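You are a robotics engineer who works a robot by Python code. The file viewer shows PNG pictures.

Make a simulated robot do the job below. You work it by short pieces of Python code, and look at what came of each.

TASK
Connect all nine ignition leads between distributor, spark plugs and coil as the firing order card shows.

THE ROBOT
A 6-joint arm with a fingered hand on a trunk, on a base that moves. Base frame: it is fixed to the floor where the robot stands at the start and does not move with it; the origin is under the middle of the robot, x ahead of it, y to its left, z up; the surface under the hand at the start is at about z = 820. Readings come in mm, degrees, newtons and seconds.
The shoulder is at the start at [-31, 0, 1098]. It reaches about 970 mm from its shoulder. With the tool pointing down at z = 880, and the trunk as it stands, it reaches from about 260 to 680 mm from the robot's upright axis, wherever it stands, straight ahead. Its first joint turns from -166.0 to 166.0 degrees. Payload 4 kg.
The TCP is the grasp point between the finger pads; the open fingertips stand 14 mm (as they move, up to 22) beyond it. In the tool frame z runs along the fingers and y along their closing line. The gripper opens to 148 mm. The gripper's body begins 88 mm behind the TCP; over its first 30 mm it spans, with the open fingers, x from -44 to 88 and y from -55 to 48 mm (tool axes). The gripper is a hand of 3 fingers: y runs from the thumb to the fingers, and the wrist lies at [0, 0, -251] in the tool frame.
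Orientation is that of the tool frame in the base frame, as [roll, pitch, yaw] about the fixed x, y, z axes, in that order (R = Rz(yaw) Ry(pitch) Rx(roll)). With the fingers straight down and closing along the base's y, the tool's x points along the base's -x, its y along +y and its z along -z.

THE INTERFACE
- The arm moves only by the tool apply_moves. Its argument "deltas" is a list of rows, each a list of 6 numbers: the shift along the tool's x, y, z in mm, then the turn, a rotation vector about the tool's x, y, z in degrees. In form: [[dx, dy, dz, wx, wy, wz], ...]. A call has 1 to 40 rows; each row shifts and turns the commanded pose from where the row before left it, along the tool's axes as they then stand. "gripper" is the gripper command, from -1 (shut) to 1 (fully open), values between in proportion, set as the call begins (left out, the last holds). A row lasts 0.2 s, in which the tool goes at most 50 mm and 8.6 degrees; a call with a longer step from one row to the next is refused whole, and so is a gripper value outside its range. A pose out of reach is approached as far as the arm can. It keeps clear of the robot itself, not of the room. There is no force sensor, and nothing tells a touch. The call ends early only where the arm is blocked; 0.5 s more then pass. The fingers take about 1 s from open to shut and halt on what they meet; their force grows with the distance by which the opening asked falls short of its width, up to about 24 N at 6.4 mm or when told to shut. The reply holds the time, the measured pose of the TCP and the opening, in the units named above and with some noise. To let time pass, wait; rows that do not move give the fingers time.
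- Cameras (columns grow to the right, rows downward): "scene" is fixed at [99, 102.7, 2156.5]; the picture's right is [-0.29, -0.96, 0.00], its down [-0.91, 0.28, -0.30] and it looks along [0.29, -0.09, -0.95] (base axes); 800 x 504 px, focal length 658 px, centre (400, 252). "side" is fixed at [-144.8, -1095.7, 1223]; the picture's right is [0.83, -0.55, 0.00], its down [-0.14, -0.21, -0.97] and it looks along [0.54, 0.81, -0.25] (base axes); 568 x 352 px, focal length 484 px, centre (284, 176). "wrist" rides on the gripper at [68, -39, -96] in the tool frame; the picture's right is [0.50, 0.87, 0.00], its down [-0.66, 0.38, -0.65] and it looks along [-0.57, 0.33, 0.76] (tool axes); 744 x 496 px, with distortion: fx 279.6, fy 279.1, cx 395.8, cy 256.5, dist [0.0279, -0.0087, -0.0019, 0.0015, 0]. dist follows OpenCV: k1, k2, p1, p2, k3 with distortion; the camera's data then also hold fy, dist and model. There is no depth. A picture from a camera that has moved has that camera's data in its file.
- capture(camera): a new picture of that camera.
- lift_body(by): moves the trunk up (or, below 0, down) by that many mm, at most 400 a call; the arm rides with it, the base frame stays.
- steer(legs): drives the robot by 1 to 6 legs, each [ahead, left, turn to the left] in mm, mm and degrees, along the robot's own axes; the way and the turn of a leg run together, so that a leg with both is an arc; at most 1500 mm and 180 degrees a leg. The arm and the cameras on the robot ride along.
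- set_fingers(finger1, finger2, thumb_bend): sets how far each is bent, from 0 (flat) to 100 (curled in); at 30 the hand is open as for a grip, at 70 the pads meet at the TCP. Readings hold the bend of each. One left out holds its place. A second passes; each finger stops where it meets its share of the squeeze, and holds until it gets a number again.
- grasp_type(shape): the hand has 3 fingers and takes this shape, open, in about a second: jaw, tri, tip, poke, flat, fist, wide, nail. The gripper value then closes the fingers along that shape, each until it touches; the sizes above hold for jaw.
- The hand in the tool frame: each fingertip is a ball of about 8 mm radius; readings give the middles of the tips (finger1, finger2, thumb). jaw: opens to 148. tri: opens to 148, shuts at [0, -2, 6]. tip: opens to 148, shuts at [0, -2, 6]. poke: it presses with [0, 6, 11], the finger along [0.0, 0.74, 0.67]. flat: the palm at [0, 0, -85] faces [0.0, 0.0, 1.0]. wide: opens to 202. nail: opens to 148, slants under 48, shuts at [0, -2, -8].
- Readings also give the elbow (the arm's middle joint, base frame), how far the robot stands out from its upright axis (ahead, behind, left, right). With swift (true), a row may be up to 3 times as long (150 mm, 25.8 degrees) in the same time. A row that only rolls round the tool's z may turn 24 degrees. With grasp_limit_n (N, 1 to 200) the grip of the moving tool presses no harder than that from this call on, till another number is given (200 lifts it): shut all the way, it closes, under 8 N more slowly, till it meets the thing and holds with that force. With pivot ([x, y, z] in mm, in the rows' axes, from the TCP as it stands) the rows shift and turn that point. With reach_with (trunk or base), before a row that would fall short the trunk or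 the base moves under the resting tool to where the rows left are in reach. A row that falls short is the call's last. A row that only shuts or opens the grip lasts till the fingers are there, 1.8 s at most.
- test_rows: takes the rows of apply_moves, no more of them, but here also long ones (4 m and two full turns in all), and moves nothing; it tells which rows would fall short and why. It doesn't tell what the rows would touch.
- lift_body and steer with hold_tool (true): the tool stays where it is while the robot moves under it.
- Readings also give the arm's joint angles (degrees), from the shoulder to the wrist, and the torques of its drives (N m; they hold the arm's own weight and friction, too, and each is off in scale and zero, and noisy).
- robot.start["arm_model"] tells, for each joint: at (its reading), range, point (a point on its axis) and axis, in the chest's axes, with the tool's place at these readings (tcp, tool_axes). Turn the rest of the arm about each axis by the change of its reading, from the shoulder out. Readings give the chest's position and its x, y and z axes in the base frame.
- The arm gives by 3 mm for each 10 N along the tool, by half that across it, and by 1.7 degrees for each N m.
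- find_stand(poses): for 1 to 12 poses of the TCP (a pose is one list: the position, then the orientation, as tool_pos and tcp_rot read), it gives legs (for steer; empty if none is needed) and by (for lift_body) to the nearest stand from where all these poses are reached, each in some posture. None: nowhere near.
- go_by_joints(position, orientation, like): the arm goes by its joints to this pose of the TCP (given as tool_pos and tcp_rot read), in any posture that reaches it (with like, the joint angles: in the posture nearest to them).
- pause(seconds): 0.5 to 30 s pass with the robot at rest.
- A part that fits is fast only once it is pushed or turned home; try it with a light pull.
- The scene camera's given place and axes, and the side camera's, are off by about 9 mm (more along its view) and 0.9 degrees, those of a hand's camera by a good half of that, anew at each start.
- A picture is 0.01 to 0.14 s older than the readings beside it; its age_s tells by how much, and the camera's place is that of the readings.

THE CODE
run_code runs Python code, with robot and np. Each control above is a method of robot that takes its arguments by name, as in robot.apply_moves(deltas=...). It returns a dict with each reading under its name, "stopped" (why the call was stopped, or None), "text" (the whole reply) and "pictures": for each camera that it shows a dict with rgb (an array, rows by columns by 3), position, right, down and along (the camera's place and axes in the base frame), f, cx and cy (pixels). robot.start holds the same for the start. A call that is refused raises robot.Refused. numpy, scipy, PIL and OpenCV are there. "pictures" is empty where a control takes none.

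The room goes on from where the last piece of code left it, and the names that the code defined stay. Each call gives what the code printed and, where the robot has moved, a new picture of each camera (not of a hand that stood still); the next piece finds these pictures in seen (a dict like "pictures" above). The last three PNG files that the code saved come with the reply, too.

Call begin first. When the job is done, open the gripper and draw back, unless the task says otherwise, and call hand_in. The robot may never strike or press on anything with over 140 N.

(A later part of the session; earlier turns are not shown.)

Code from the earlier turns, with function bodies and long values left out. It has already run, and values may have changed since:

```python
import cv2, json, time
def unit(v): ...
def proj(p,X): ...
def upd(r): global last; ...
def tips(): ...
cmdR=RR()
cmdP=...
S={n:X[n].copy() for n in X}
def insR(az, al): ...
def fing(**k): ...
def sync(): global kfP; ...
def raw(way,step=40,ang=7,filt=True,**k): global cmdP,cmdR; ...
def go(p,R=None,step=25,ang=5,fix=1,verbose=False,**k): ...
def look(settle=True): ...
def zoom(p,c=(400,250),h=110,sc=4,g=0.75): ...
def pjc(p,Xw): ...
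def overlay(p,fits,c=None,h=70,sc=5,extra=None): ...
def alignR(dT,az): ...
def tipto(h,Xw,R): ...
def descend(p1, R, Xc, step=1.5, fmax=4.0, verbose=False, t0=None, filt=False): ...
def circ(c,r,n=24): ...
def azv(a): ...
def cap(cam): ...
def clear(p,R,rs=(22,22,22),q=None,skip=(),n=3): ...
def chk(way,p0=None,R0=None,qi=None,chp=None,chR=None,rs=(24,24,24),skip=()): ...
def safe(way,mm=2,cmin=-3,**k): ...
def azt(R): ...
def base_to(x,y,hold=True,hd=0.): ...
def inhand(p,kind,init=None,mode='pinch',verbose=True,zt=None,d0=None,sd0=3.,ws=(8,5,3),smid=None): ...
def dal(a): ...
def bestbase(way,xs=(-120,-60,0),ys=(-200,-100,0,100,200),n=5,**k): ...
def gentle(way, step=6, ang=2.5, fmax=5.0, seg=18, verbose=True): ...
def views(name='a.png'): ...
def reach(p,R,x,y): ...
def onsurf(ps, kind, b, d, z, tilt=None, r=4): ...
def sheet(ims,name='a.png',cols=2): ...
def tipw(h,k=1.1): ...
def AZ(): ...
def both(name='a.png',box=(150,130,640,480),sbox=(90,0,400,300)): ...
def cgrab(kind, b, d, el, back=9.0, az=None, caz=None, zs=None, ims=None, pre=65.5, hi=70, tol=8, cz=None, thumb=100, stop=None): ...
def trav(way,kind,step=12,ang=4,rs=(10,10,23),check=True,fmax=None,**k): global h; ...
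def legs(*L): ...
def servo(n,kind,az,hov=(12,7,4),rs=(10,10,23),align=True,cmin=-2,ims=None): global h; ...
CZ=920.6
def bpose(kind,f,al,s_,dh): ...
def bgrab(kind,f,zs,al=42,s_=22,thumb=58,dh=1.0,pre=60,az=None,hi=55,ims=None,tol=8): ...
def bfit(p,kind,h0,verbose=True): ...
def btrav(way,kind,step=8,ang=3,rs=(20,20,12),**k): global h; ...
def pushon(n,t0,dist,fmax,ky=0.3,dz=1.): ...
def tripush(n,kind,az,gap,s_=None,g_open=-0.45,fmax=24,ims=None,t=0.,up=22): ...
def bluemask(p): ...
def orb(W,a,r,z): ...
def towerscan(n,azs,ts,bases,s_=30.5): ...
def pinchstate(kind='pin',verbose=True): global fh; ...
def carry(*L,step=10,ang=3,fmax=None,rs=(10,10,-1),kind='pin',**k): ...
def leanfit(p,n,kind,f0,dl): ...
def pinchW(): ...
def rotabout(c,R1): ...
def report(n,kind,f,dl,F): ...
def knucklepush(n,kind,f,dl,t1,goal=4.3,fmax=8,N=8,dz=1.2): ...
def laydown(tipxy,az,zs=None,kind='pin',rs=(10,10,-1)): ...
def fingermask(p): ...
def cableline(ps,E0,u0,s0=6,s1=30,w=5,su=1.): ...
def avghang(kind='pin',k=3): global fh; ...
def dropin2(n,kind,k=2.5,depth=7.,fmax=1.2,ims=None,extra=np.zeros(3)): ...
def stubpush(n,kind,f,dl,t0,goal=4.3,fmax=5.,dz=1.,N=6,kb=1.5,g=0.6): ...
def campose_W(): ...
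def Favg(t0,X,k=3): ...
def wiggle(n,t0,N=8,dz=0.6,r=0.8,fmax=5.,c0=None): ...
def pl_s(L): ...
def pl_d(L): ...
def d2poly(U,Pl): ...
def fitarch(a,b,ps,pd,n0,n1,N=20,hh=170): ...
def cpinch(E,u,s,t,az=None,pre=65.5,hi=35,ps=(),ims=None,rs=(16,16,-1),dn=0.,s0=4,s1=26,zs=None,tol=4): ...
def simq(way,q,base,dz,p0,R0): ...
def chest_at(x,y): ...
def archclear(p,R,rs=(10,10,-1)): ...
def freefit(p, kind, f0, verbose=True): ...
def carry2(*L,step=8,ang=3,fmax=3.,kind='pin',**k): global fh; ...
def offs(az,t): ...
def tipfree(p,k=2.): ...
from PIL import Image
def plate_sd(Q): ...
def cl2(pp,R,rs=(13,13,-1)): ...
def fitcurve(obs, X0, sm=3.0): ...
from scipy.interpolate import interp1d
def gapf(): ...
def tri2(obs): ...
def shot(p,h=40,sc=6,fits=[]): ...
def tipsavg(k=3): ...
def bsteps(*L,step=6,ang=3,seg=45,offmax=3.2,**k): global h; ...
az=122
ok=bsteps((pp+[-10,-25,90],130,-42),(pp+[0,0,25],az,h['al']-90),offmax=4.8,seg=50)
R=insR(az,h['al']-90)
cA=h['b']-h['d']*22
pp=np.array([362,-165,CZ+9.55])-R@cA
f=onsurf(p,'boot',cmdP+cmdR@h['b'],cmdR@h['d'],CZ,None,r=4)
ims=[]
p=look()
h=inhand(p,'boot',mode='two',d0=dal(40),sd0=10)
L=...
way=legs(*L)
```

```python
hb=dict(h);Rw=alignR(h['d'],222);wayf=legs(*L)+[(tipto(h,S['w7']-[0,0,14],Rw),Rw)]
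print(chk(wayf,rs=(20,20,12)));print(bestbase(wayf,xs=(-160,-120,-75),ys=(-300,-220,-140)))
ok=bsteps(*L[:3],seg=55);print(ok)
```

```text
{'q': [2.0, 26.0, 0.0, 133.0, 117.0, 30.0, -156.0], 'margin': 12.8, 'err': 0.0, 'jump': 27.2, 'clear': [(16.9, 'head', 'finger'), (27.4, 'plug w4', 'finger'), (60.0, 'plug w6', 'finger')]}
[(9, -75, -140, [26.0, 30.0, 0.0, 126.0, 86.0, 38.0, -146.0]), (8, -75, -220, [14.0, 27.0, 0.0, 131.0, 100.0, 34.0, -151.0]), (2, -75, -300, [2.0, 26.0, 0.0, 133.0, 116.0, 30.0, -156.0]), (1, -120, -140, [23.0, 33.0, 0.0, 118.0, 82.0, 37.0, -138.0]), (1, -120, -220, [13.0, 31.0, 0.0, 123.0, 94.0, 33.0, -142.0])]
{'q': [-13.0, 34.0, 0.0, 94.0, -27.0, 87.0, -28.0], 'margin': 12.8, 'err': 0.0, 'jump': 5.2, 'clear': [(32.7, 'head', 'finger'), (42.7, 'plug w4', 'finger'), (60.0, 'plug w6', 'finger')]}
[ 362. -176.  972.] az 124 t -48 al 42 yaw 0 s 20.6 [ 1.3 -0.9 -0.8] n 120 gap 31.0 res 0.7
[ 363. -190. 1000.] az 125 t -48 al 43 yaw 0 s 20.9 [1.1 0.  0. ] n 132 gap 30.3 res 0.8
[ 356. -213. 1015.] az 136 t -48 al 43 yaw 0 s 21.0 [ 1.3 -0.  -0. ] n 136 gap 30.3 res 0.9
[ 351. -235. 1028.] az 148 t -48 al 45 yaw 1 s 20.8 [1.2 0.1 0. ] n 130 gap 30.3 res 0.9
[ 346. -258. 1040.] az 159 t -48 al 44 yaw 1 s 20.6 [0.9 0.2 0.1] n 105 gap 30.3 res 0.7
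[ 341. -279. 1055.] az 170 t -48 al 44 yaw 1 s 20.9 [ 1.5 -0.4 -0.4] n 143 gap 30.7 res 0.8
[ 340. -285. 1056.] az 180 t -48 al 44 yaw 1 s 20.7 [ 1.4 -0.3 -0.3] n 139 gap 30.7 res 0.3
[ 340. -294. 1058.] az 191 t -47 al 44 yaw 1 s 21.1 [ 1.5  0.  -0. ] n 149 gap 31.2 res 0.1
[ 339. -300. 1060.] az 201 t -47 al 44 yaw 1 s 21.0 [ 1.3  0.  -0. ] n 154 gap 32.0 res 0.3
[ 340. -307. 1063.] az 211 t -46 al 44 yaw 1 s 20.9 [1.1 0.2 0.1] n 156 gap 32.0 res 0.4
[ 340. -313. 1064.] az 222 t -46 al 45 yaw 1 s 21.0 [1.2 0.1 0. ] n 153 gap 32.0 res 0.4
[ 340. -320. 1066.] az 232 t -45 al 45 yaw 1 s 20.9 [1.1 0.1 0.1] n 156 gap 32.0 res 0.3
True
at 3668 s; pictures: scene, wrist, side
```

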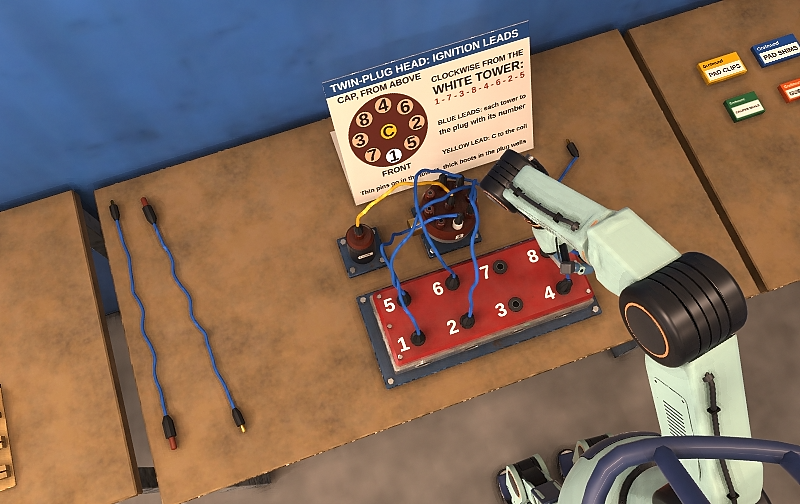

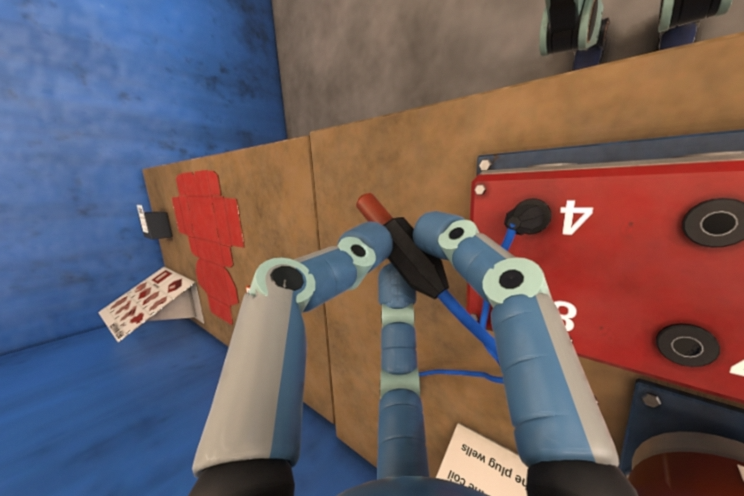

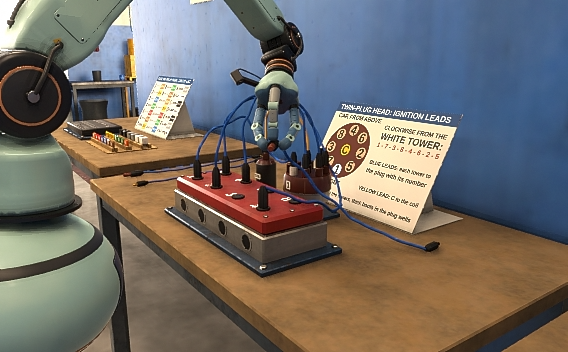

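```python
L2=[(np.array([370.,-270,1050]),232,0),(np.array([398.,-205,1010]),224,45)]
Rw=alignR(h['d'],224);wayf=legs(*L2)+[(tipto(h,S['w7']-[0,0,14],Rw),Rw)]
bb=bestbase(wayf,xs=(-150,-110,-75),ys=(-300,-220,-140,-80));print(bb)
base_to(bb[0][1],bb[0][2])
ok=bsteps(*L2,seg=45);print(ok)
```

```text
[(29, -150, -80, [30.0, 39.0, 0.0, 108.0, 78.0, 46.0, -140.0]), (28, -150, -140, [24.0, 37.0, 0.0, 113.0, 86.0, 42.0, -144.0]), (25, -110, -80, [33.0, 37.0, 0.0, 115.0, 80.0, 46.0, -147.0]), (21, -110, -140, [26.0, 34.0, 0.0, 121.0, 89.0, 43.0, -151.0]), (21, -150, -220, [14.0, 35.0, 0.0, 119.0, 99.0, 38.0, -149.0])]
base [-148.0, -71.5, 0.0] None []
{'q': [31.0, 34.0, 0.0, 105.0, 70.0, 49.0, -129.0], 'margin': 35.4, 'err': 0.0, 'jump': 12.8, 'clear': [(45.6, 'plug w4', 'finger'), (67.9, 'head', 'finger'), (83.8, 'plug w6', 'finger')]}
[ 348. -305. 1061.] az 232 t -34 al 46 yaw 2 s 20.9 [ 1.1 -0.  -0. ] n 154 gap 32.0 res 0.5
[ 355. -292. 1060.] az 232 t -22 al 46 yaw 2 s 20.6 [ 0.9 -0.4 -0.5] n 144 gap 30.8 res 0.3
[ 363. -282. 1054.] az 232 t -12 al 49 yaw 4 s 20.6 [ 0.6 -0.6 -0.8] n 125 gap 30.8 res 0.3
[ 370. -269. 1049.] az 232 t 0 al 49 yaw 3 s 20.3 [ 0.5 -1.6 -1.8] n 132 gap 30.1 res 0.4
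[ 378. -252. 1038.] az 230 t 12 al 56 yaw 5 s 20.2 [ 0.5 -2.1 -3.2] n 135 gap 31.4 res 0.4
slipping
False
at 3685 s; pictures: scene, wrist, side
```

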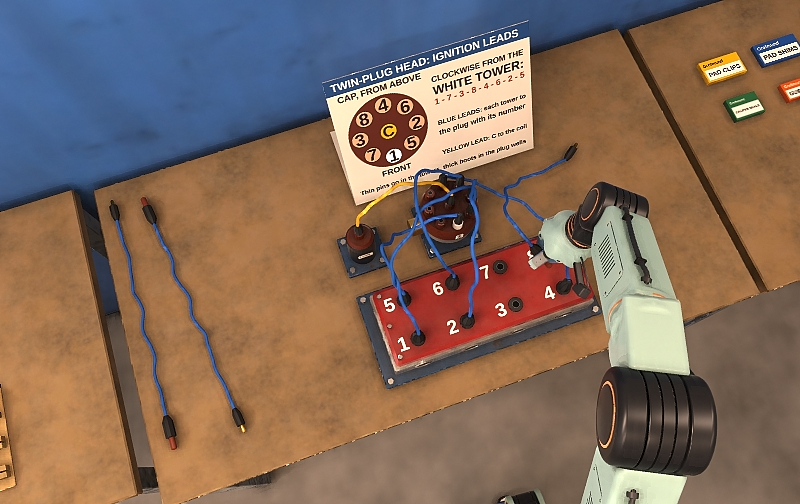

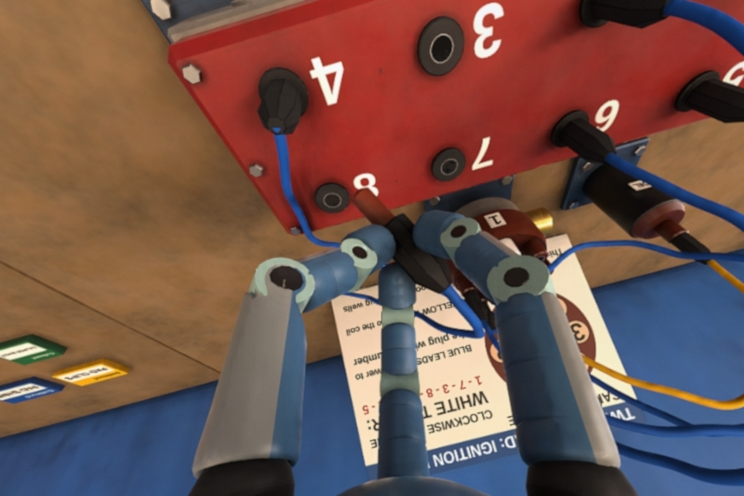

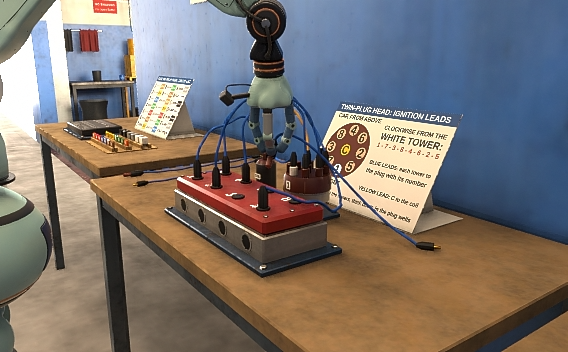

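```python
h=bfit(look(False),'boot',h)
ok=bsteps((np.array([378.,-250,1035]),245,12),(np.array([380.,-240,1030]),262,14),seg=45,offmax=5.2);print(ok)
a,b=views()
```

```text
in hand: tip [  5.76 -30.7   34.21] al 61.6 yaw 6.7 s 20.5 off [ 0.7 -2.3 -4.4] n 140 224 rms 0.25 tipd [16.9, 15.8, 17.4] | W [ 358.33 -266.06  998.41] [-0.58 -0.51 -0.64]
{'q': [24.0, 35.0, 0.0, 85.0, 17.0, 61.0, -115.0], 'margin': 53.9, 'err': 0.0, 'jump': 8.4, 'clear': [(62.6, 'plug w4', 'finger'), (92.3, 'head', 'finger'), (117.5, 'plug T5', 'finger')]}
[ 377. -251. 1036.] az 245 t 12 al 70 yaw 15 s 20.4 [ 0.2 -2.8 -7.8] n 120 gap 28.0 res 0.4
slipping
False
at 3689 s; pictures: scene, wrist, side, a.png
```

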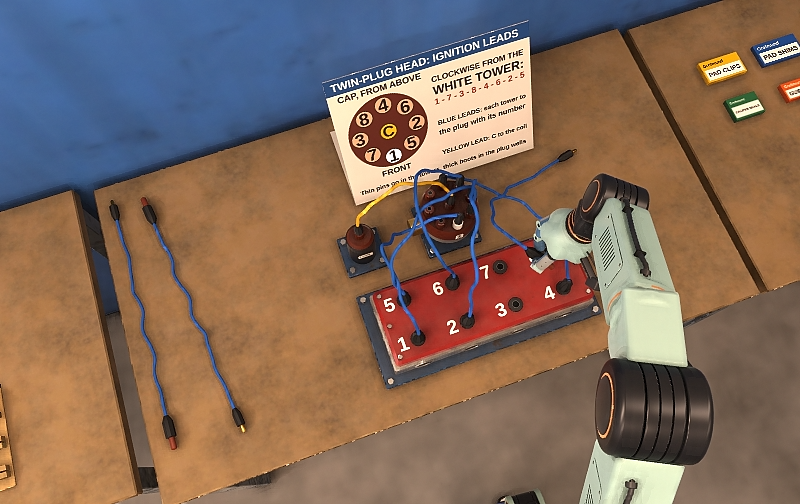

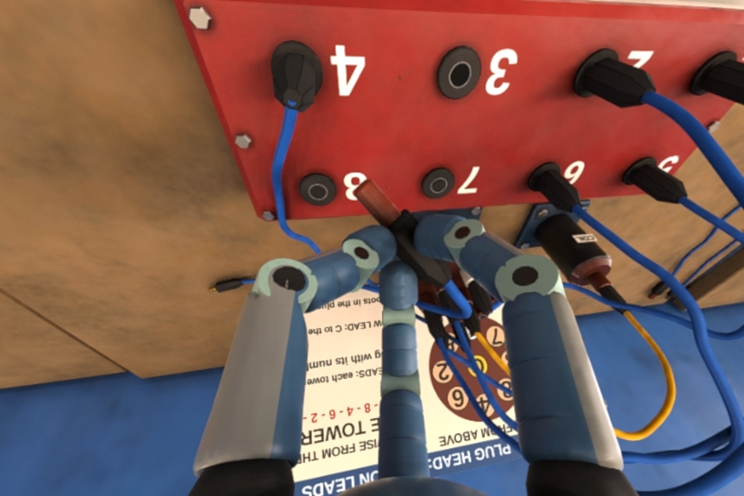

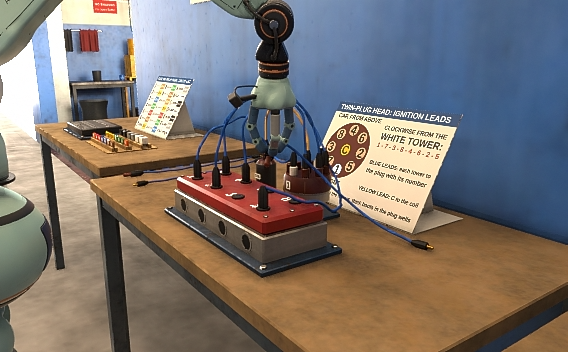

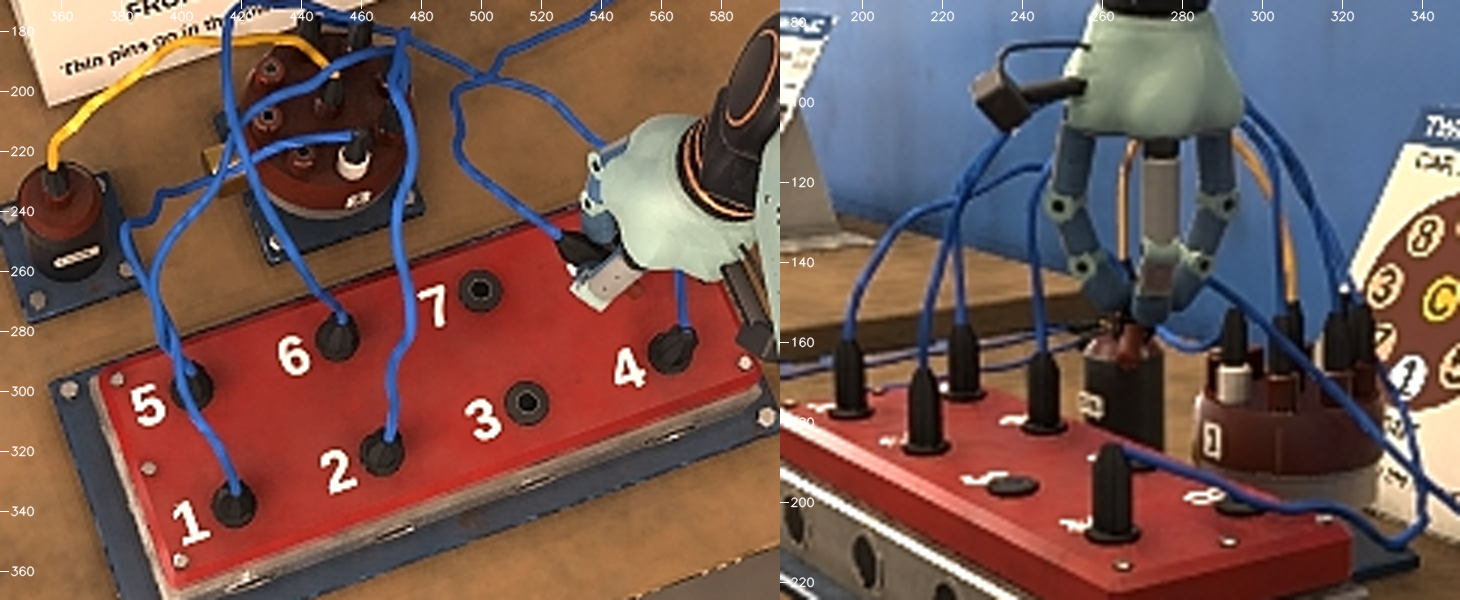

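```python
way=legs((np.array([368.,-225,1000]),200,-10),(np.array([362.,-180,962]),135,-22));print(safe(way,rs=(20,20,12)))
raw(way,step=22,ang=8)
p=look(False);print(gapf(),tips())
```

```text
{'q': [17.0, 47.0, 0.0, 77.0, 12.0, 72.0, 22.0], 'margin': 42.5, 'err': 0.0, 'jump': 9.2, 'clear': [(23.7, 'head', 'finger'), (51.9, 'plug w4', 'finger'), (57.4, 'plug w2', 'finger')]}
27.01962249921342 [[ 16.8   5.7   6.9]
 [-10.2   5.2   6. ]
 [  0.3 -10.8   5.3]]
at 3693 s; pictures: scene, wrist, side
```

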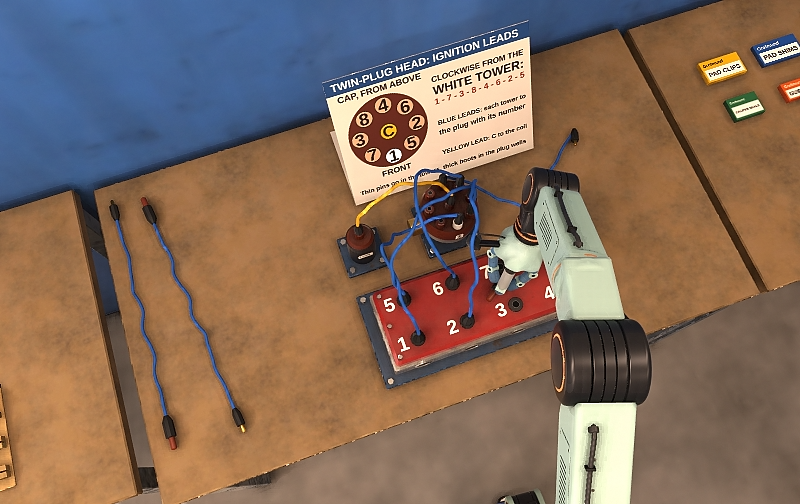

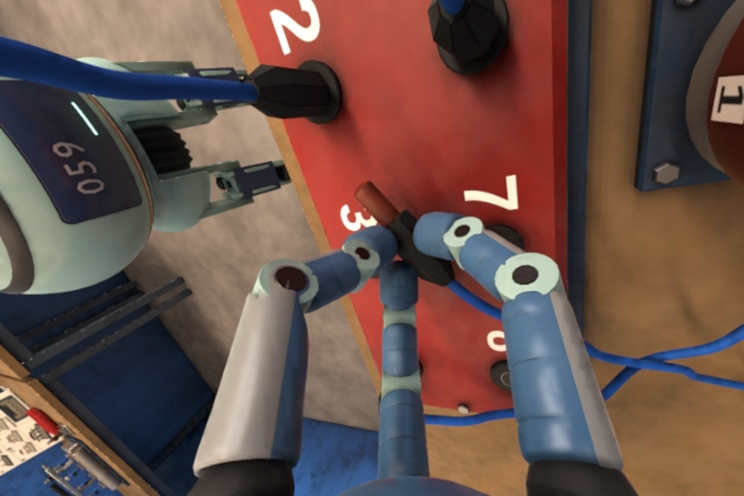

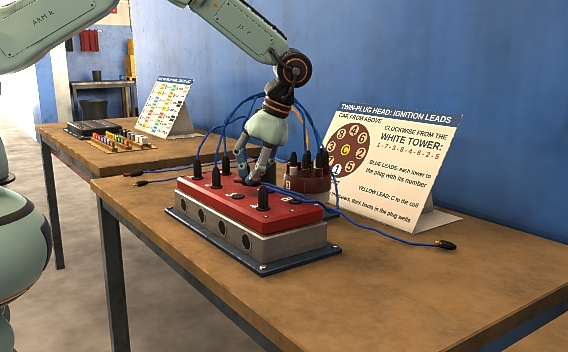

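```python
print(descend(cmdP-[0,0,12],cmdR.copy(),cmdP,step=2,fmax=2),cmdP)
fing(finger1=60,finger2=60,thumb_bend=58);sync();go(cmdP+[0,0,10],None,step=3,fix=1);p=look()
f=onsurf(p,'boot',np.r_[(cmdP+cmdR@np.array([0,5,6.]))[:2],CZ+9.3]+azv(135)*21,azv(135),CZ,None,r=5)
sheet([overlay(p,f,c=(410,245),h=70,sc=4)],'a.png',1)
```

```text
(True, array([ 0.18, -0.03,  0.35])) [ 363.01 -180.38  950.99]
bend [60.0, 60.0, 57.0] tips [[22.9, 12.5, 7.1], [-22.7, 13.2, 5.9], [0.0, -32.1, 6.5]]
fit [ 341.68 -174.43  929.13] [-0.74  0.67 -0.01] az 137.9 tilt -0.4 roll -1 126 200 0.21
at 3699 s; pictures: scene, wrist, side, a.png
```

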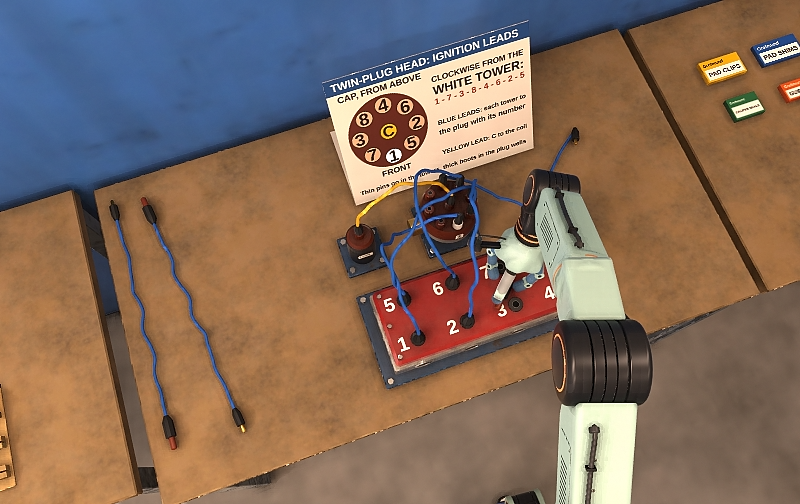

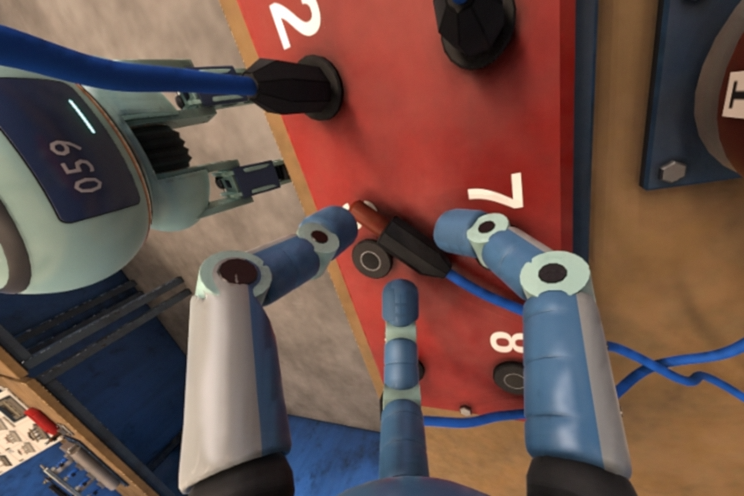

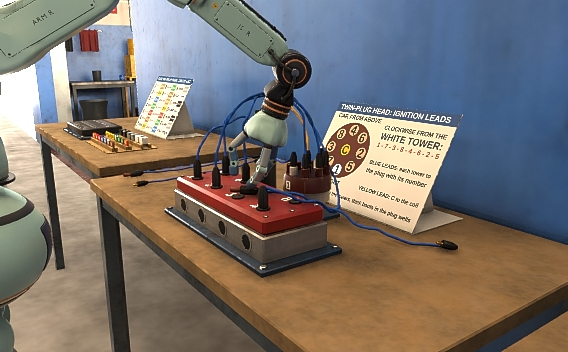

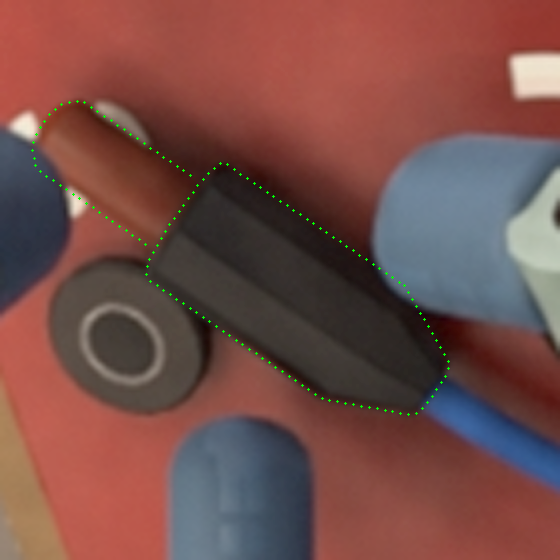

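```python
from scipy.optimize import minimize
def hangsim(sp,wE,Pp,Pb,L=0.435,N=44,anchor=None):
    # planar lead hanging from a free hinge sp from the boot's rear; loads per EI. theta: direction of segments from boot to pin
    ds=L/N;k=int(round(sp/ds))
    def pts(th):
        X=np.vstack([[0,0],np.cumsum(np.c_[np.cos(th),np.sin(th)]*ds,0)]);return X-X[k]
    def E(th):
        X=pts(th);e=0.5*np.sum(np.diff(th)**2)/ds+wE*ds*X[:,1].sum()+Pp*X[-1,1]
        if anchor is None: e+=Pb*(X[0,1]-0.028*np.sin(th[0]))
        else: e+=3e4*np.sum((X[0]-anchor)**2)
        return e
    th0=np.linspace(1.2,-1.2,N) if anchor is None else np.linspace(0.2,-1.2,N)
    r=minimize(E,th0,method='L-BFGS-B');return pts(r.x)*1000,np.degrees(r.x)
for Pp in (50,100,150,200,300):
    X,th=hangsim(0.243,Pp*2.8,Pp,0,anchor=np.array([-0.218,-0.084]));print(Pp,X[-1].round(0),th[-1].round(0),th[24].round(0))
for Pp in (100,200):
  for sp in (0.15,0.2,0.23,0.26,0.3):
    X,th=hangsim(sp,Pp*2.8,Pp,Pp*1.5);print(Pp,sp,'boot rear',X[0].round(0),'angle',th[0].round(0),'pin',X[-1].round(0),'slope at pinch',th[int(sp/0.435*44)].round(0))
```

```text
50 [ 127. -134.] -58.0 -18.0
100 [  90. -159.] -74.0 -23.0
150 [  71. -168.] -80.0 -26.0
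200 [  59. -173.] -84.0 -29.0
300 [  45. -177.] -87.0 -31.0
100 0.15 boot rear [ -96. -102.] angle 69.0 pin [ 117. -239.] slope at pinch -5.0
100 0.2 boot rear [ -94. -160.] angle 80.0 pin [ 128. -178.] slope at pinch 2.0
100 0.23 boot rear [ -90. -194.] angle 84.0 pin [ 133. -139.] slope at pinch 6.0
100 0.26 boot rear [ -85. -229.] angle 86.0 pin [135. -97.] slope at pinch 11.0
100 0.3 boot rear [ -73. -276.] angle 88.0 pin [129. -29.] slope at pinch 22.0
200 0.15 boot rear [ -71. -118.] angle 81.0 pin [  81. -253.] slope at pinch -6.0
200 0.2 boot rear [ -68. -172.] angle 87.0 pin [  89. -199.] slope at pinch -1.0
200 0.23 boot rear [ -65. -204.] angle 88.0 pin [  93. -165.] slope at pinch 2.0
200 0.26 boot rear [ -62. -236.] angle 89.0 pin [  97. -130.] slope at pinch 5.0
200 0.3 boot rear [ -56. -279.] angle 90.0 pin [101. -79.] slope at pinch 11.0
at 3699 s; pictures: none, as the robot has not moved
```

```python
fB=f
go(cmdP+[8,-8,60],None,step=6,fix=0);fing(finger1=50,finger2=50);fing(thumb_bend=100);upd(robot.pause(seconds=0.5));fing(finger1=63,finger2=63,thumb_bend=100)
way=legs((np.array([470.,-300,1030]),135,0));print(safe(way,rs=(20,20,-1)))
for w in way: go(*w,step=12,ang=5,fix=0)
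base_to(-40,-250)
way=legs((np.array([500.,-290,985]),110,0));print(safe(way,rs=(20,20,-1)));gentle(way,step=8,seg=40,verbose=False);go(cmdP,None,fix=1);pA=look()
way=legs((np.array([560.,-390,960]),150,0));print(safe(way,rs=(20,20,-1)));gentle(way,step=8,seg=40,verbose=False);go(cmdP,None,fix=1);pB=look()
Image.fromarray(pA['rgb']).save('b.png');a,b=cap('scene'),cap('side')
```

```text
bend [50.0, 50.0, 57.0] tips [[39.2, 21.4, 6.8], [-38.9, 22.3, 6.0], [0.0, -32.1, 6.5]]
bend [50.0, 50.0, 100.0] tips [[39.2, 21.4, 6.8], [-38.9, 22.3, 6.0], [0.7, 26.2, -31.5]]
bend [62.0, 62.0, 100.0] tips [[19.2, 11.3, 6.3], [-19.6, 11.4, 5.7], [-0.5, 27.8, -38.7]]
{'q': [20.0, 50.0, 0.0, 55.0, 1.0, 71.0, 24.0], 'margin': 36.3, 'err': 0.0, 'jump': 2.8, 'clear': [(73.4, 'plug w4', 'finger'), (82.6, 'head', 'finger'), (83.2, 'plug T5', 'finger')]}
base [-35.8, -250.3, 0.4] None []
{'q': [5.0, 34.0, 0.0, 94.0, 0.0, 48.0, 65.0], 'margin': 50.0, 'err': 0.0, 'jump': 6.5, 'clear': [(62.9, 'head', 'finger'), (71.3, 'plug T2', 'cam'), (79.4, 'plug T6', 'cam')]}
{'q': [13.0, 47.0, 0.0, 74.0, 1.0, 55.0, 16.0], 'margin': 55.7, 'err': 0.0, 'jump': 8.3, 'clear': [(66.0, 'head', 'finger'), (71.7, 'plug T2', 'cam'), (81.3, 'plug T6', 'cam')]}
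at 3726 s; pictures: scene, wrist, side, b.png
```

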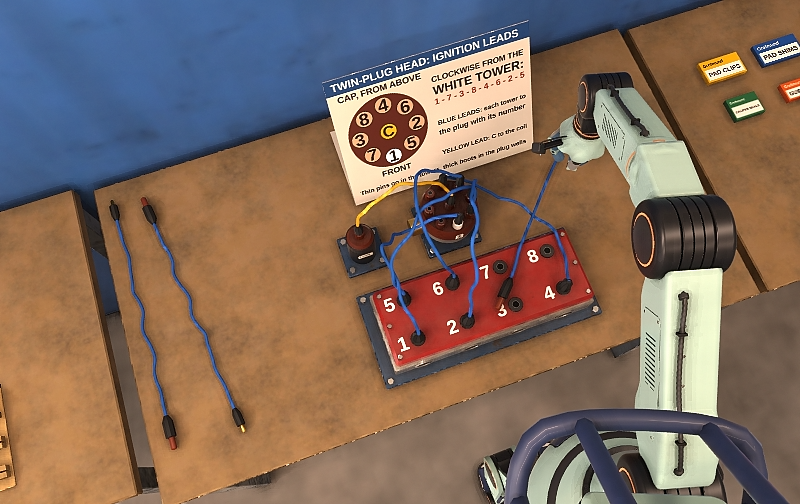

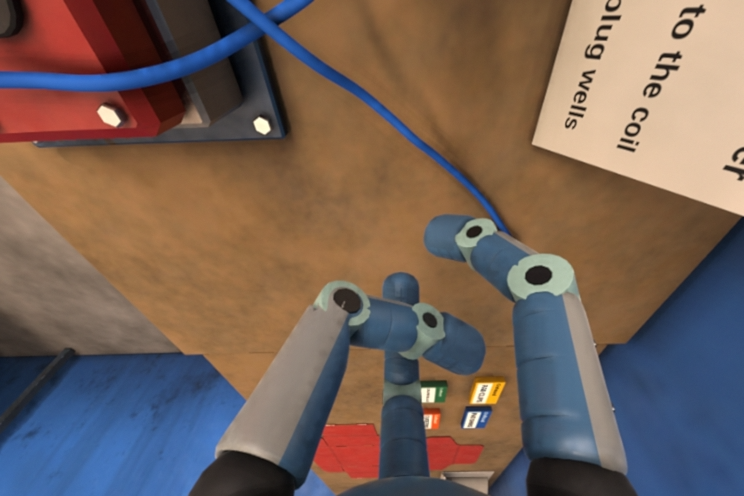

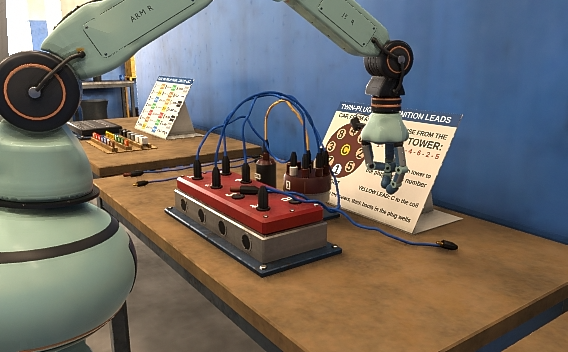

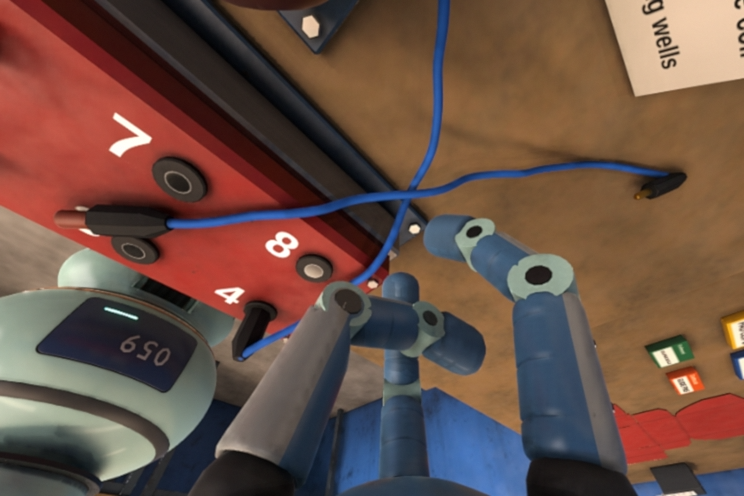

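```python
uA=[(168,224),(210,221),(250,216),(300,212),(340,204),(370,198),(405,194),(440,189),(470,177),(510,174),(550,169),(590,165),(630,169),(670,175)]
uB=[(238,2),(275,32),(315,63),(360,92),(400,127),(435,155),(470,187),(500,225)]
uS=[(511,282),(516,262),(522,243),(531,222),(540,200),(547,182),(553,165)]
pts=np.array([fB['b']-44*fB['d'],[440,-255,922],[520,-320,870],[600,-390,830],[675,-455,825]])
s_=np.r_[0,np.cumsum(np.linalg.norm(np.diff(pts,axis=0),axis=1))];X0=interp1d(s_,pts,axis=0)(np.linspace(0,s_[-1],30))
X7=fitcurve([(pB,uB,1),(pA,uA,1),(a,uS,0.5)],X0,sm=4)
s7=np.r_[0,np.cumsum(np.linalg.norm(np.diff(X7,axis=0),axis=1))];print(np.c_[s7,X7].round(0)[8:22],s7[-1])
cf=interp1d(s7,X7,axis=0)
E,u=cableline([pA,pB],cf(212),unit(cf(245)-cf(212)),s0=0,s1=36,su=1)
sheet([overlay(pA,[],c=(470,200),h=150,sc=2,extra=np.vstack([X7,E+u*18])),overlay(pB,[],c=(380,150),h=150,sc=2,extra=np.vstack([X7,E+u*18]))])
```

```text
[[ 117.  463. -274.  907.]
 [ 132.  474. -283.  902.]
 [ 147.  484. -292.  897.]
 [ 161.  495. -302.  893.]
 [ 176.  505. -311.  889.]
 [ 190.  515. -320.  883.]
 [ 205.  524. -327.  874.]
 [ 220.  534. -335.  866.]
 [ 234.  544. -344.  861.]
 [ 249.  554. -353.  857.]
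 [ 263.  564. -363.  853.]
 [ 278.  575. -373.  850.]
 [ 293.  586. -381.  846.]
 [ 307.  596. -391.  841.]] 423.7301537189559
cable: E [ 527.7  -330.62  868.2 ] u [ 0.68 -0.6  -0.41] az to plug 138.5 rise -24.0 obs [19, 19] rms 0.59
at 3726 s; pictures: a.png
```

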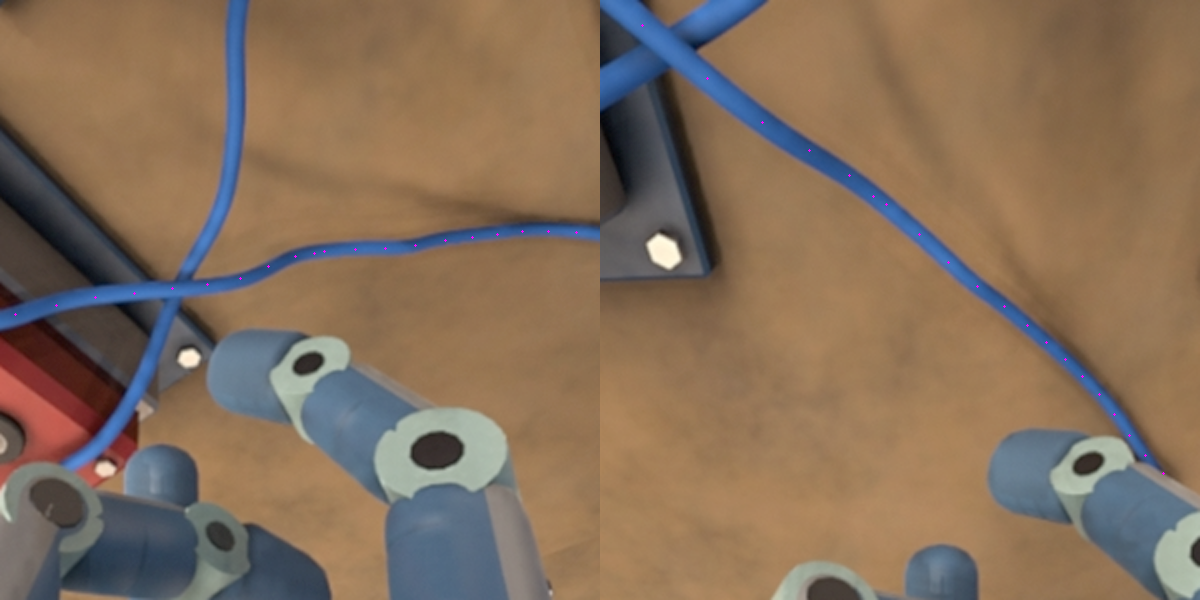

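```python
E,u=cableline([pA,pB],cf(238),unit(cf(272)-cf(238)),s0=0,s1=32,su=1)
ims=[]
E2,u2=cpinch(E,u,14,0,pre=64,hi=45,ps=[pA,pB],ims=ims,dn=1.2,s0=0,s1=28,rs=(19,19,-1),tol=5)
print(cmdP,AZ())
p=look();ims.append(zoom(p,(400,240),55,4));sheet(ims)
```

```text
cable: E [ 545.86 -346.22  857.72] u [ 0.73 -0.66 -0.15] az to plug 137.9 rise -8.9 obs [17, 17] rms 0.19
bend [64.0, 64.0, 100.0] tips [[16.7, 10.2, 7.0], [-17.0, 10.2, 6.3], [0.1, 27.4, -38.5]]
{'q': [10.0, 54.0, 0.0, 78.0, 1.0, 44.0, 32.0], 'margin': 62.4, 'err': 0.0, 'jump': 5.1, 'clear': [(28.9, 'table', 'finger'), (47.2, 'cap', 'cam'), (48.6, 'plug T2', 'cam')]}
cable: E [ 545.34 -346.43  856.15] u [ 0.73 -0.66 -0.18] az to plug 138.0 rise -10.5 obs [14, 15, 11] rms 0.30
down True [ 0.09  0.15 -0.55] left 0.0
bend [69.0, 69.0, 100.0] tips [[10.0, 3.8, 6.0], [-9.0, 2.8, 6.2], [-0.6, 28.9, -40.4]]
gap 19.0 [ 0.58  0.   -0.8 ]
[ 552.62 -352.97  860.77] 137.93687575078283
at 3741 s; pictures: scene, wrist, side, a.png
```

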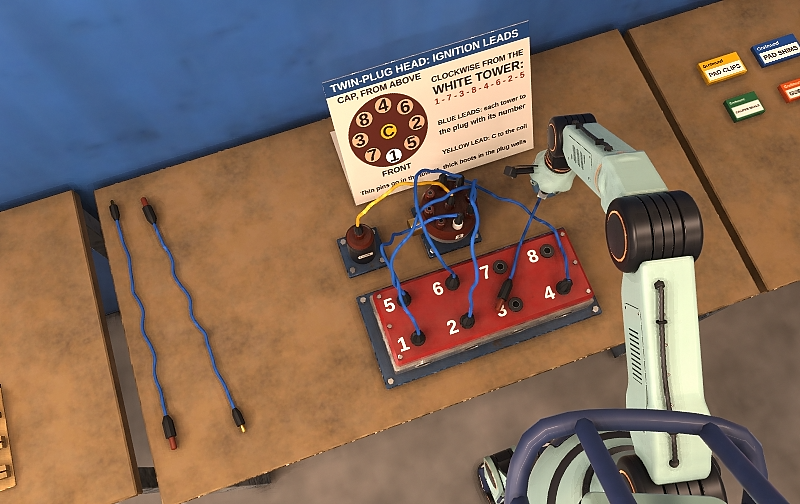

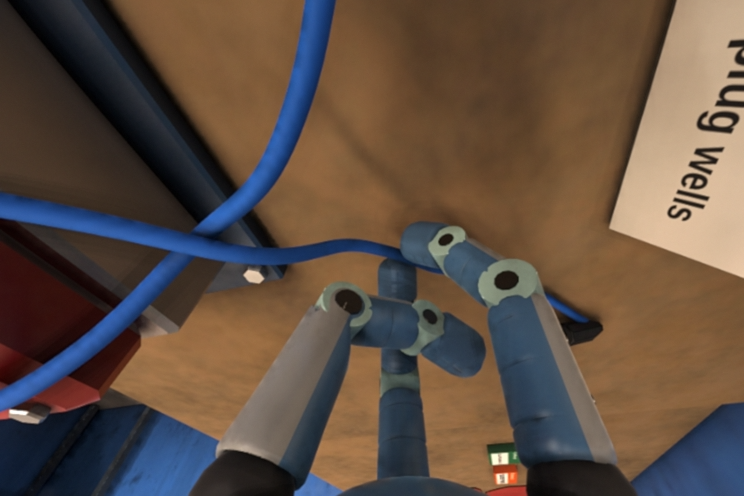

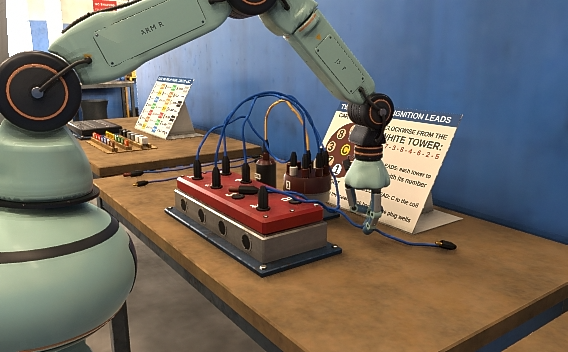

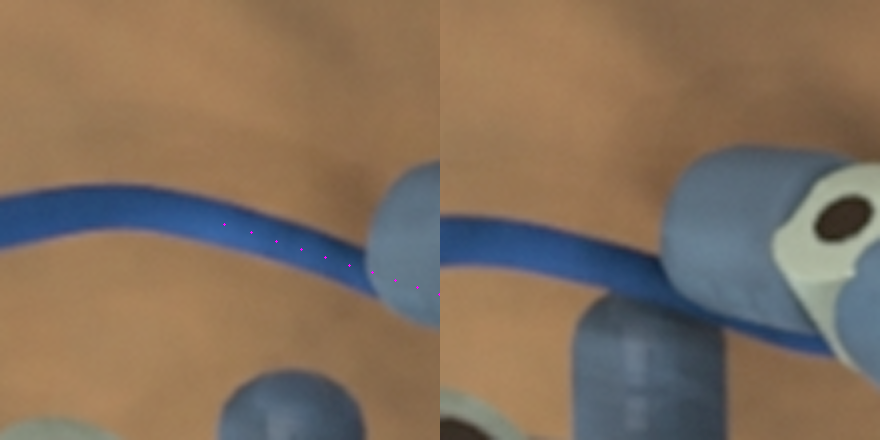

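```python
ims=[]
for tgt in ((np.array([545.,-345,960]),138,0),(np.array([520.,-320,1080]),138,0),(np.array([480.,-280,1180]),138,-4),(np.array([467.,-255,1240]),138,-8)):
    way=legs(tgt);print(safe(way,rs=(10,10,-1)))
    ok=gentle(way,step=6,seg=30,fmax=3.2);b=cap('side');ims.append(cv2.resize(b['rgb'][40:270,200:480],None,fx=2,fy=2,interpolation=cv2.INTER_CUBIC));print(ok,gapf())
    if not ok or gapf()<16.3: break
upd(robot.pause(seconds=2));sheet(ims,'a.png',2)
```

```text
{'q': [10.0, 43.0, 0.0, 81.0, 1.0, 52.0, 32.0], 'margin': 63.3, 'err': 0.0, 'jump': 2.8, 'clear': [(47.0, 'plug T2', 'cam'), (51.8, 'table', 'finger'), (55.0, 'towers', 'cam')]}
felt [0.4, 0.6, 0.6, 0.5]
True 19.02734873806648
{'q': [8.0, 30.0, 0.0, 83.0, 1.0, 63.0, 34.0], 'margin': 52.4, 'err': 0.0, 'jump': 2.3, 'clear': [(80.1, 'plug T2', 'cam'), (91.2, 'plug T6', 'cam'), (92.9, 'plug T5', 'cam')]}
felt [0.5, 0.5, 0.4, 0.4, 0.5]
True 19.02734873806648
{'q': [5.0, 21.0, 0.0, 81.0, 3.0, 77.0, 37.0], 'margin': 38.1, 'err': 0.0, 'jump': 3.0, 'clear': [(148.2, 'plug T2', 'finger'), (154.4, 'plug T5', 'finger'), (167.7, 'plug T6', 'finger')]}
felt [0.4, 0.4, 0.4, 0.4]
True 19.02734873806648
{'q': [3.0, 20.0, 0.0, 73.0, 5.0, 89.0, 38.0], 'margin': 26.0, 'err': 0.0, 'jump': 4.2, 'clear': [(208.7, 'plug T5', 'finger'), (211.3, 'plug T2', 'finger'), (221.7, 'plug T1', 'finger')]}
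felt [0.7, 0.6, 0.6]
True 19.02734873806648
at 3769 s; pictures: scene, wrist, side, a.png
```

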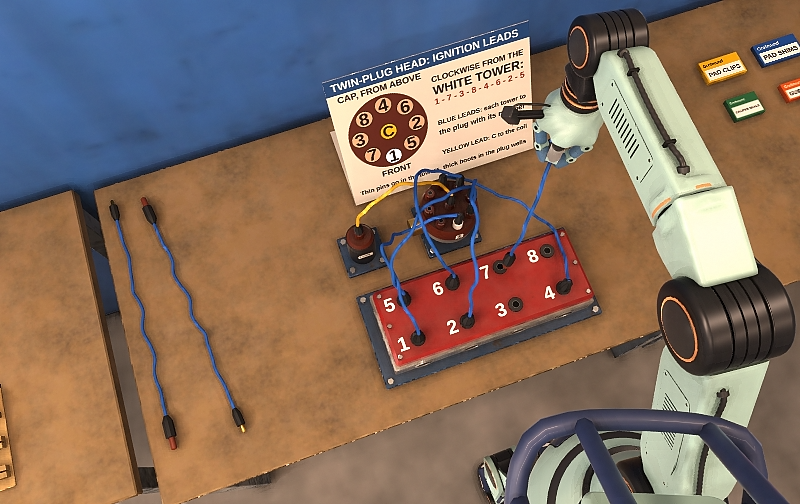

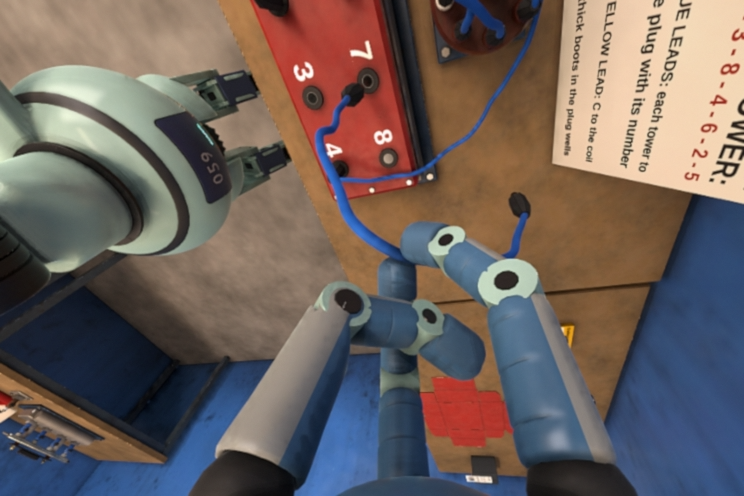

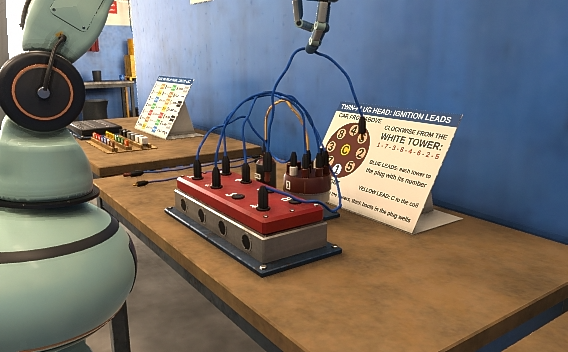

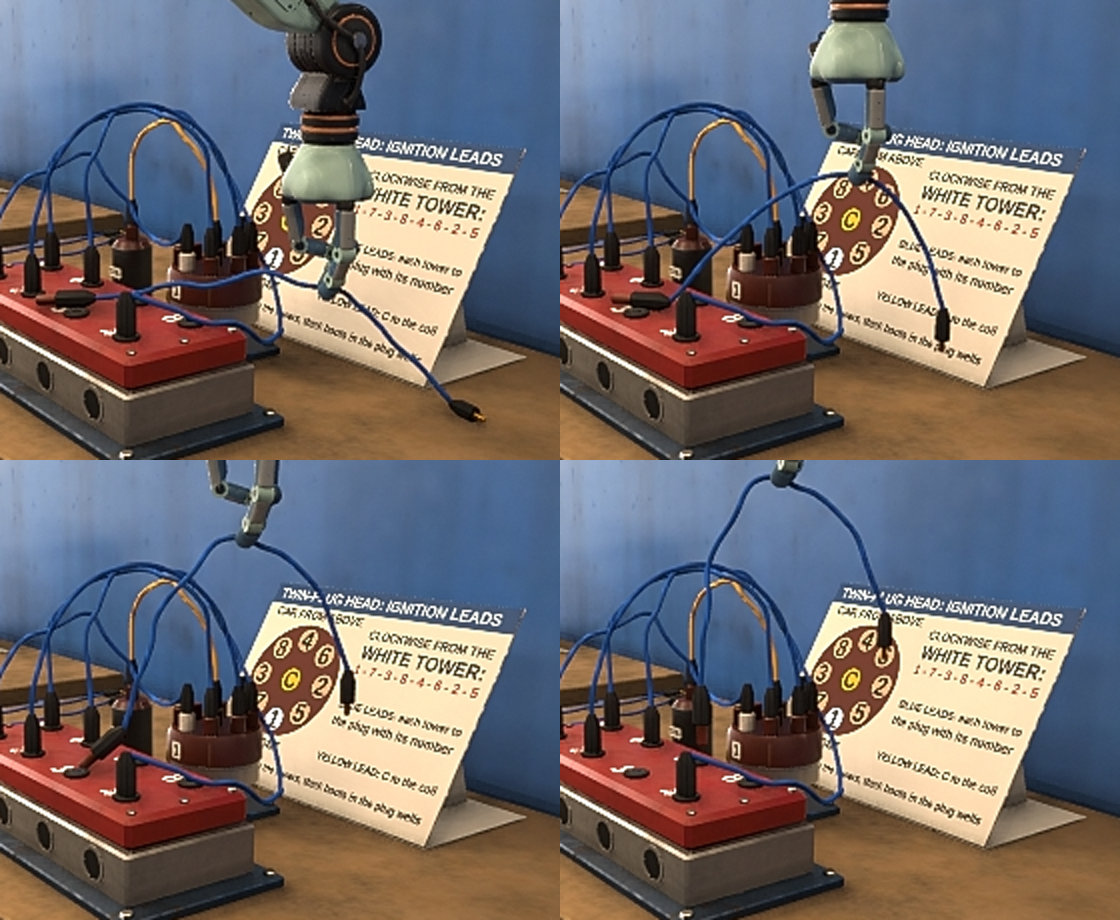

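```python
def PJ(p,X): X=np.atleast_2d(X);return pjc(p,X) if 'tips' in p else proj(p,X)
def avgcap(cam,k=3):
    P_=[cap(cam) if cam!='wrist' else look(False) for i in range(k)];p=P_[-1];p['rgb']=np.mean([q['rgb'] for q in P_],0).astype(np.uint8);return p
def crop(p,X,h=22,sc=11,g=0.6,marks=None,dv=0):
    c=np.round(PJ(p,X)[0]).astype(int)+[0,dv];im=zoom(p,(c[0],c[1]),h,sc,g)
    if marks is not None:
        for u_ in PJ(p,marks): cv2.circle(im,(int((u_[0]-c[0]+h+.5)*sc),int((u_[1]-c[1]+h+.5)*sc)),1,(0,255,0),-1)
    for k in range(-h,h):
        if (c[0]+k)%5==0: cv2.putText(im,str(c[0]+k),(int((k+h+.5)*sc)-12,12),0,0.38,(255,255,255),1);cv2.line(im,(int((k+h+.5)*sc),14),(int((k+h+.5)*sc),22),(255,255,255),1)
        if (c[1]+k)%5==0: cv2.putText(im,str(c[1]+k),(10,int((k+h+.5)*sc)+4),0,0.38,(255,255,255),1);cv2.line(im,(0,int((k+h+.5)*sc)),(8,int((k+h+.5)*sc)),(255,255,255),1)
    return im
n='w7';sync();go(cmdP,None,fix=1);upd(robot.pause(seconds=1))
pw,ps_,pd_=avgcap('wrist'),avgcap('scene'),avgcap('side')
mk=np.vstack([circ(S[n],15),circ(S[n],6.5)])
sheet([crop(pw,S[n],marks=mk),crop(ps_,S[n],marks=mk),crop(pd_,S[n],marks=mk,dv=-14)],'a.png',3)
```

```text
at 3772 s; pictures: scene, wrist, side, a.png
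```

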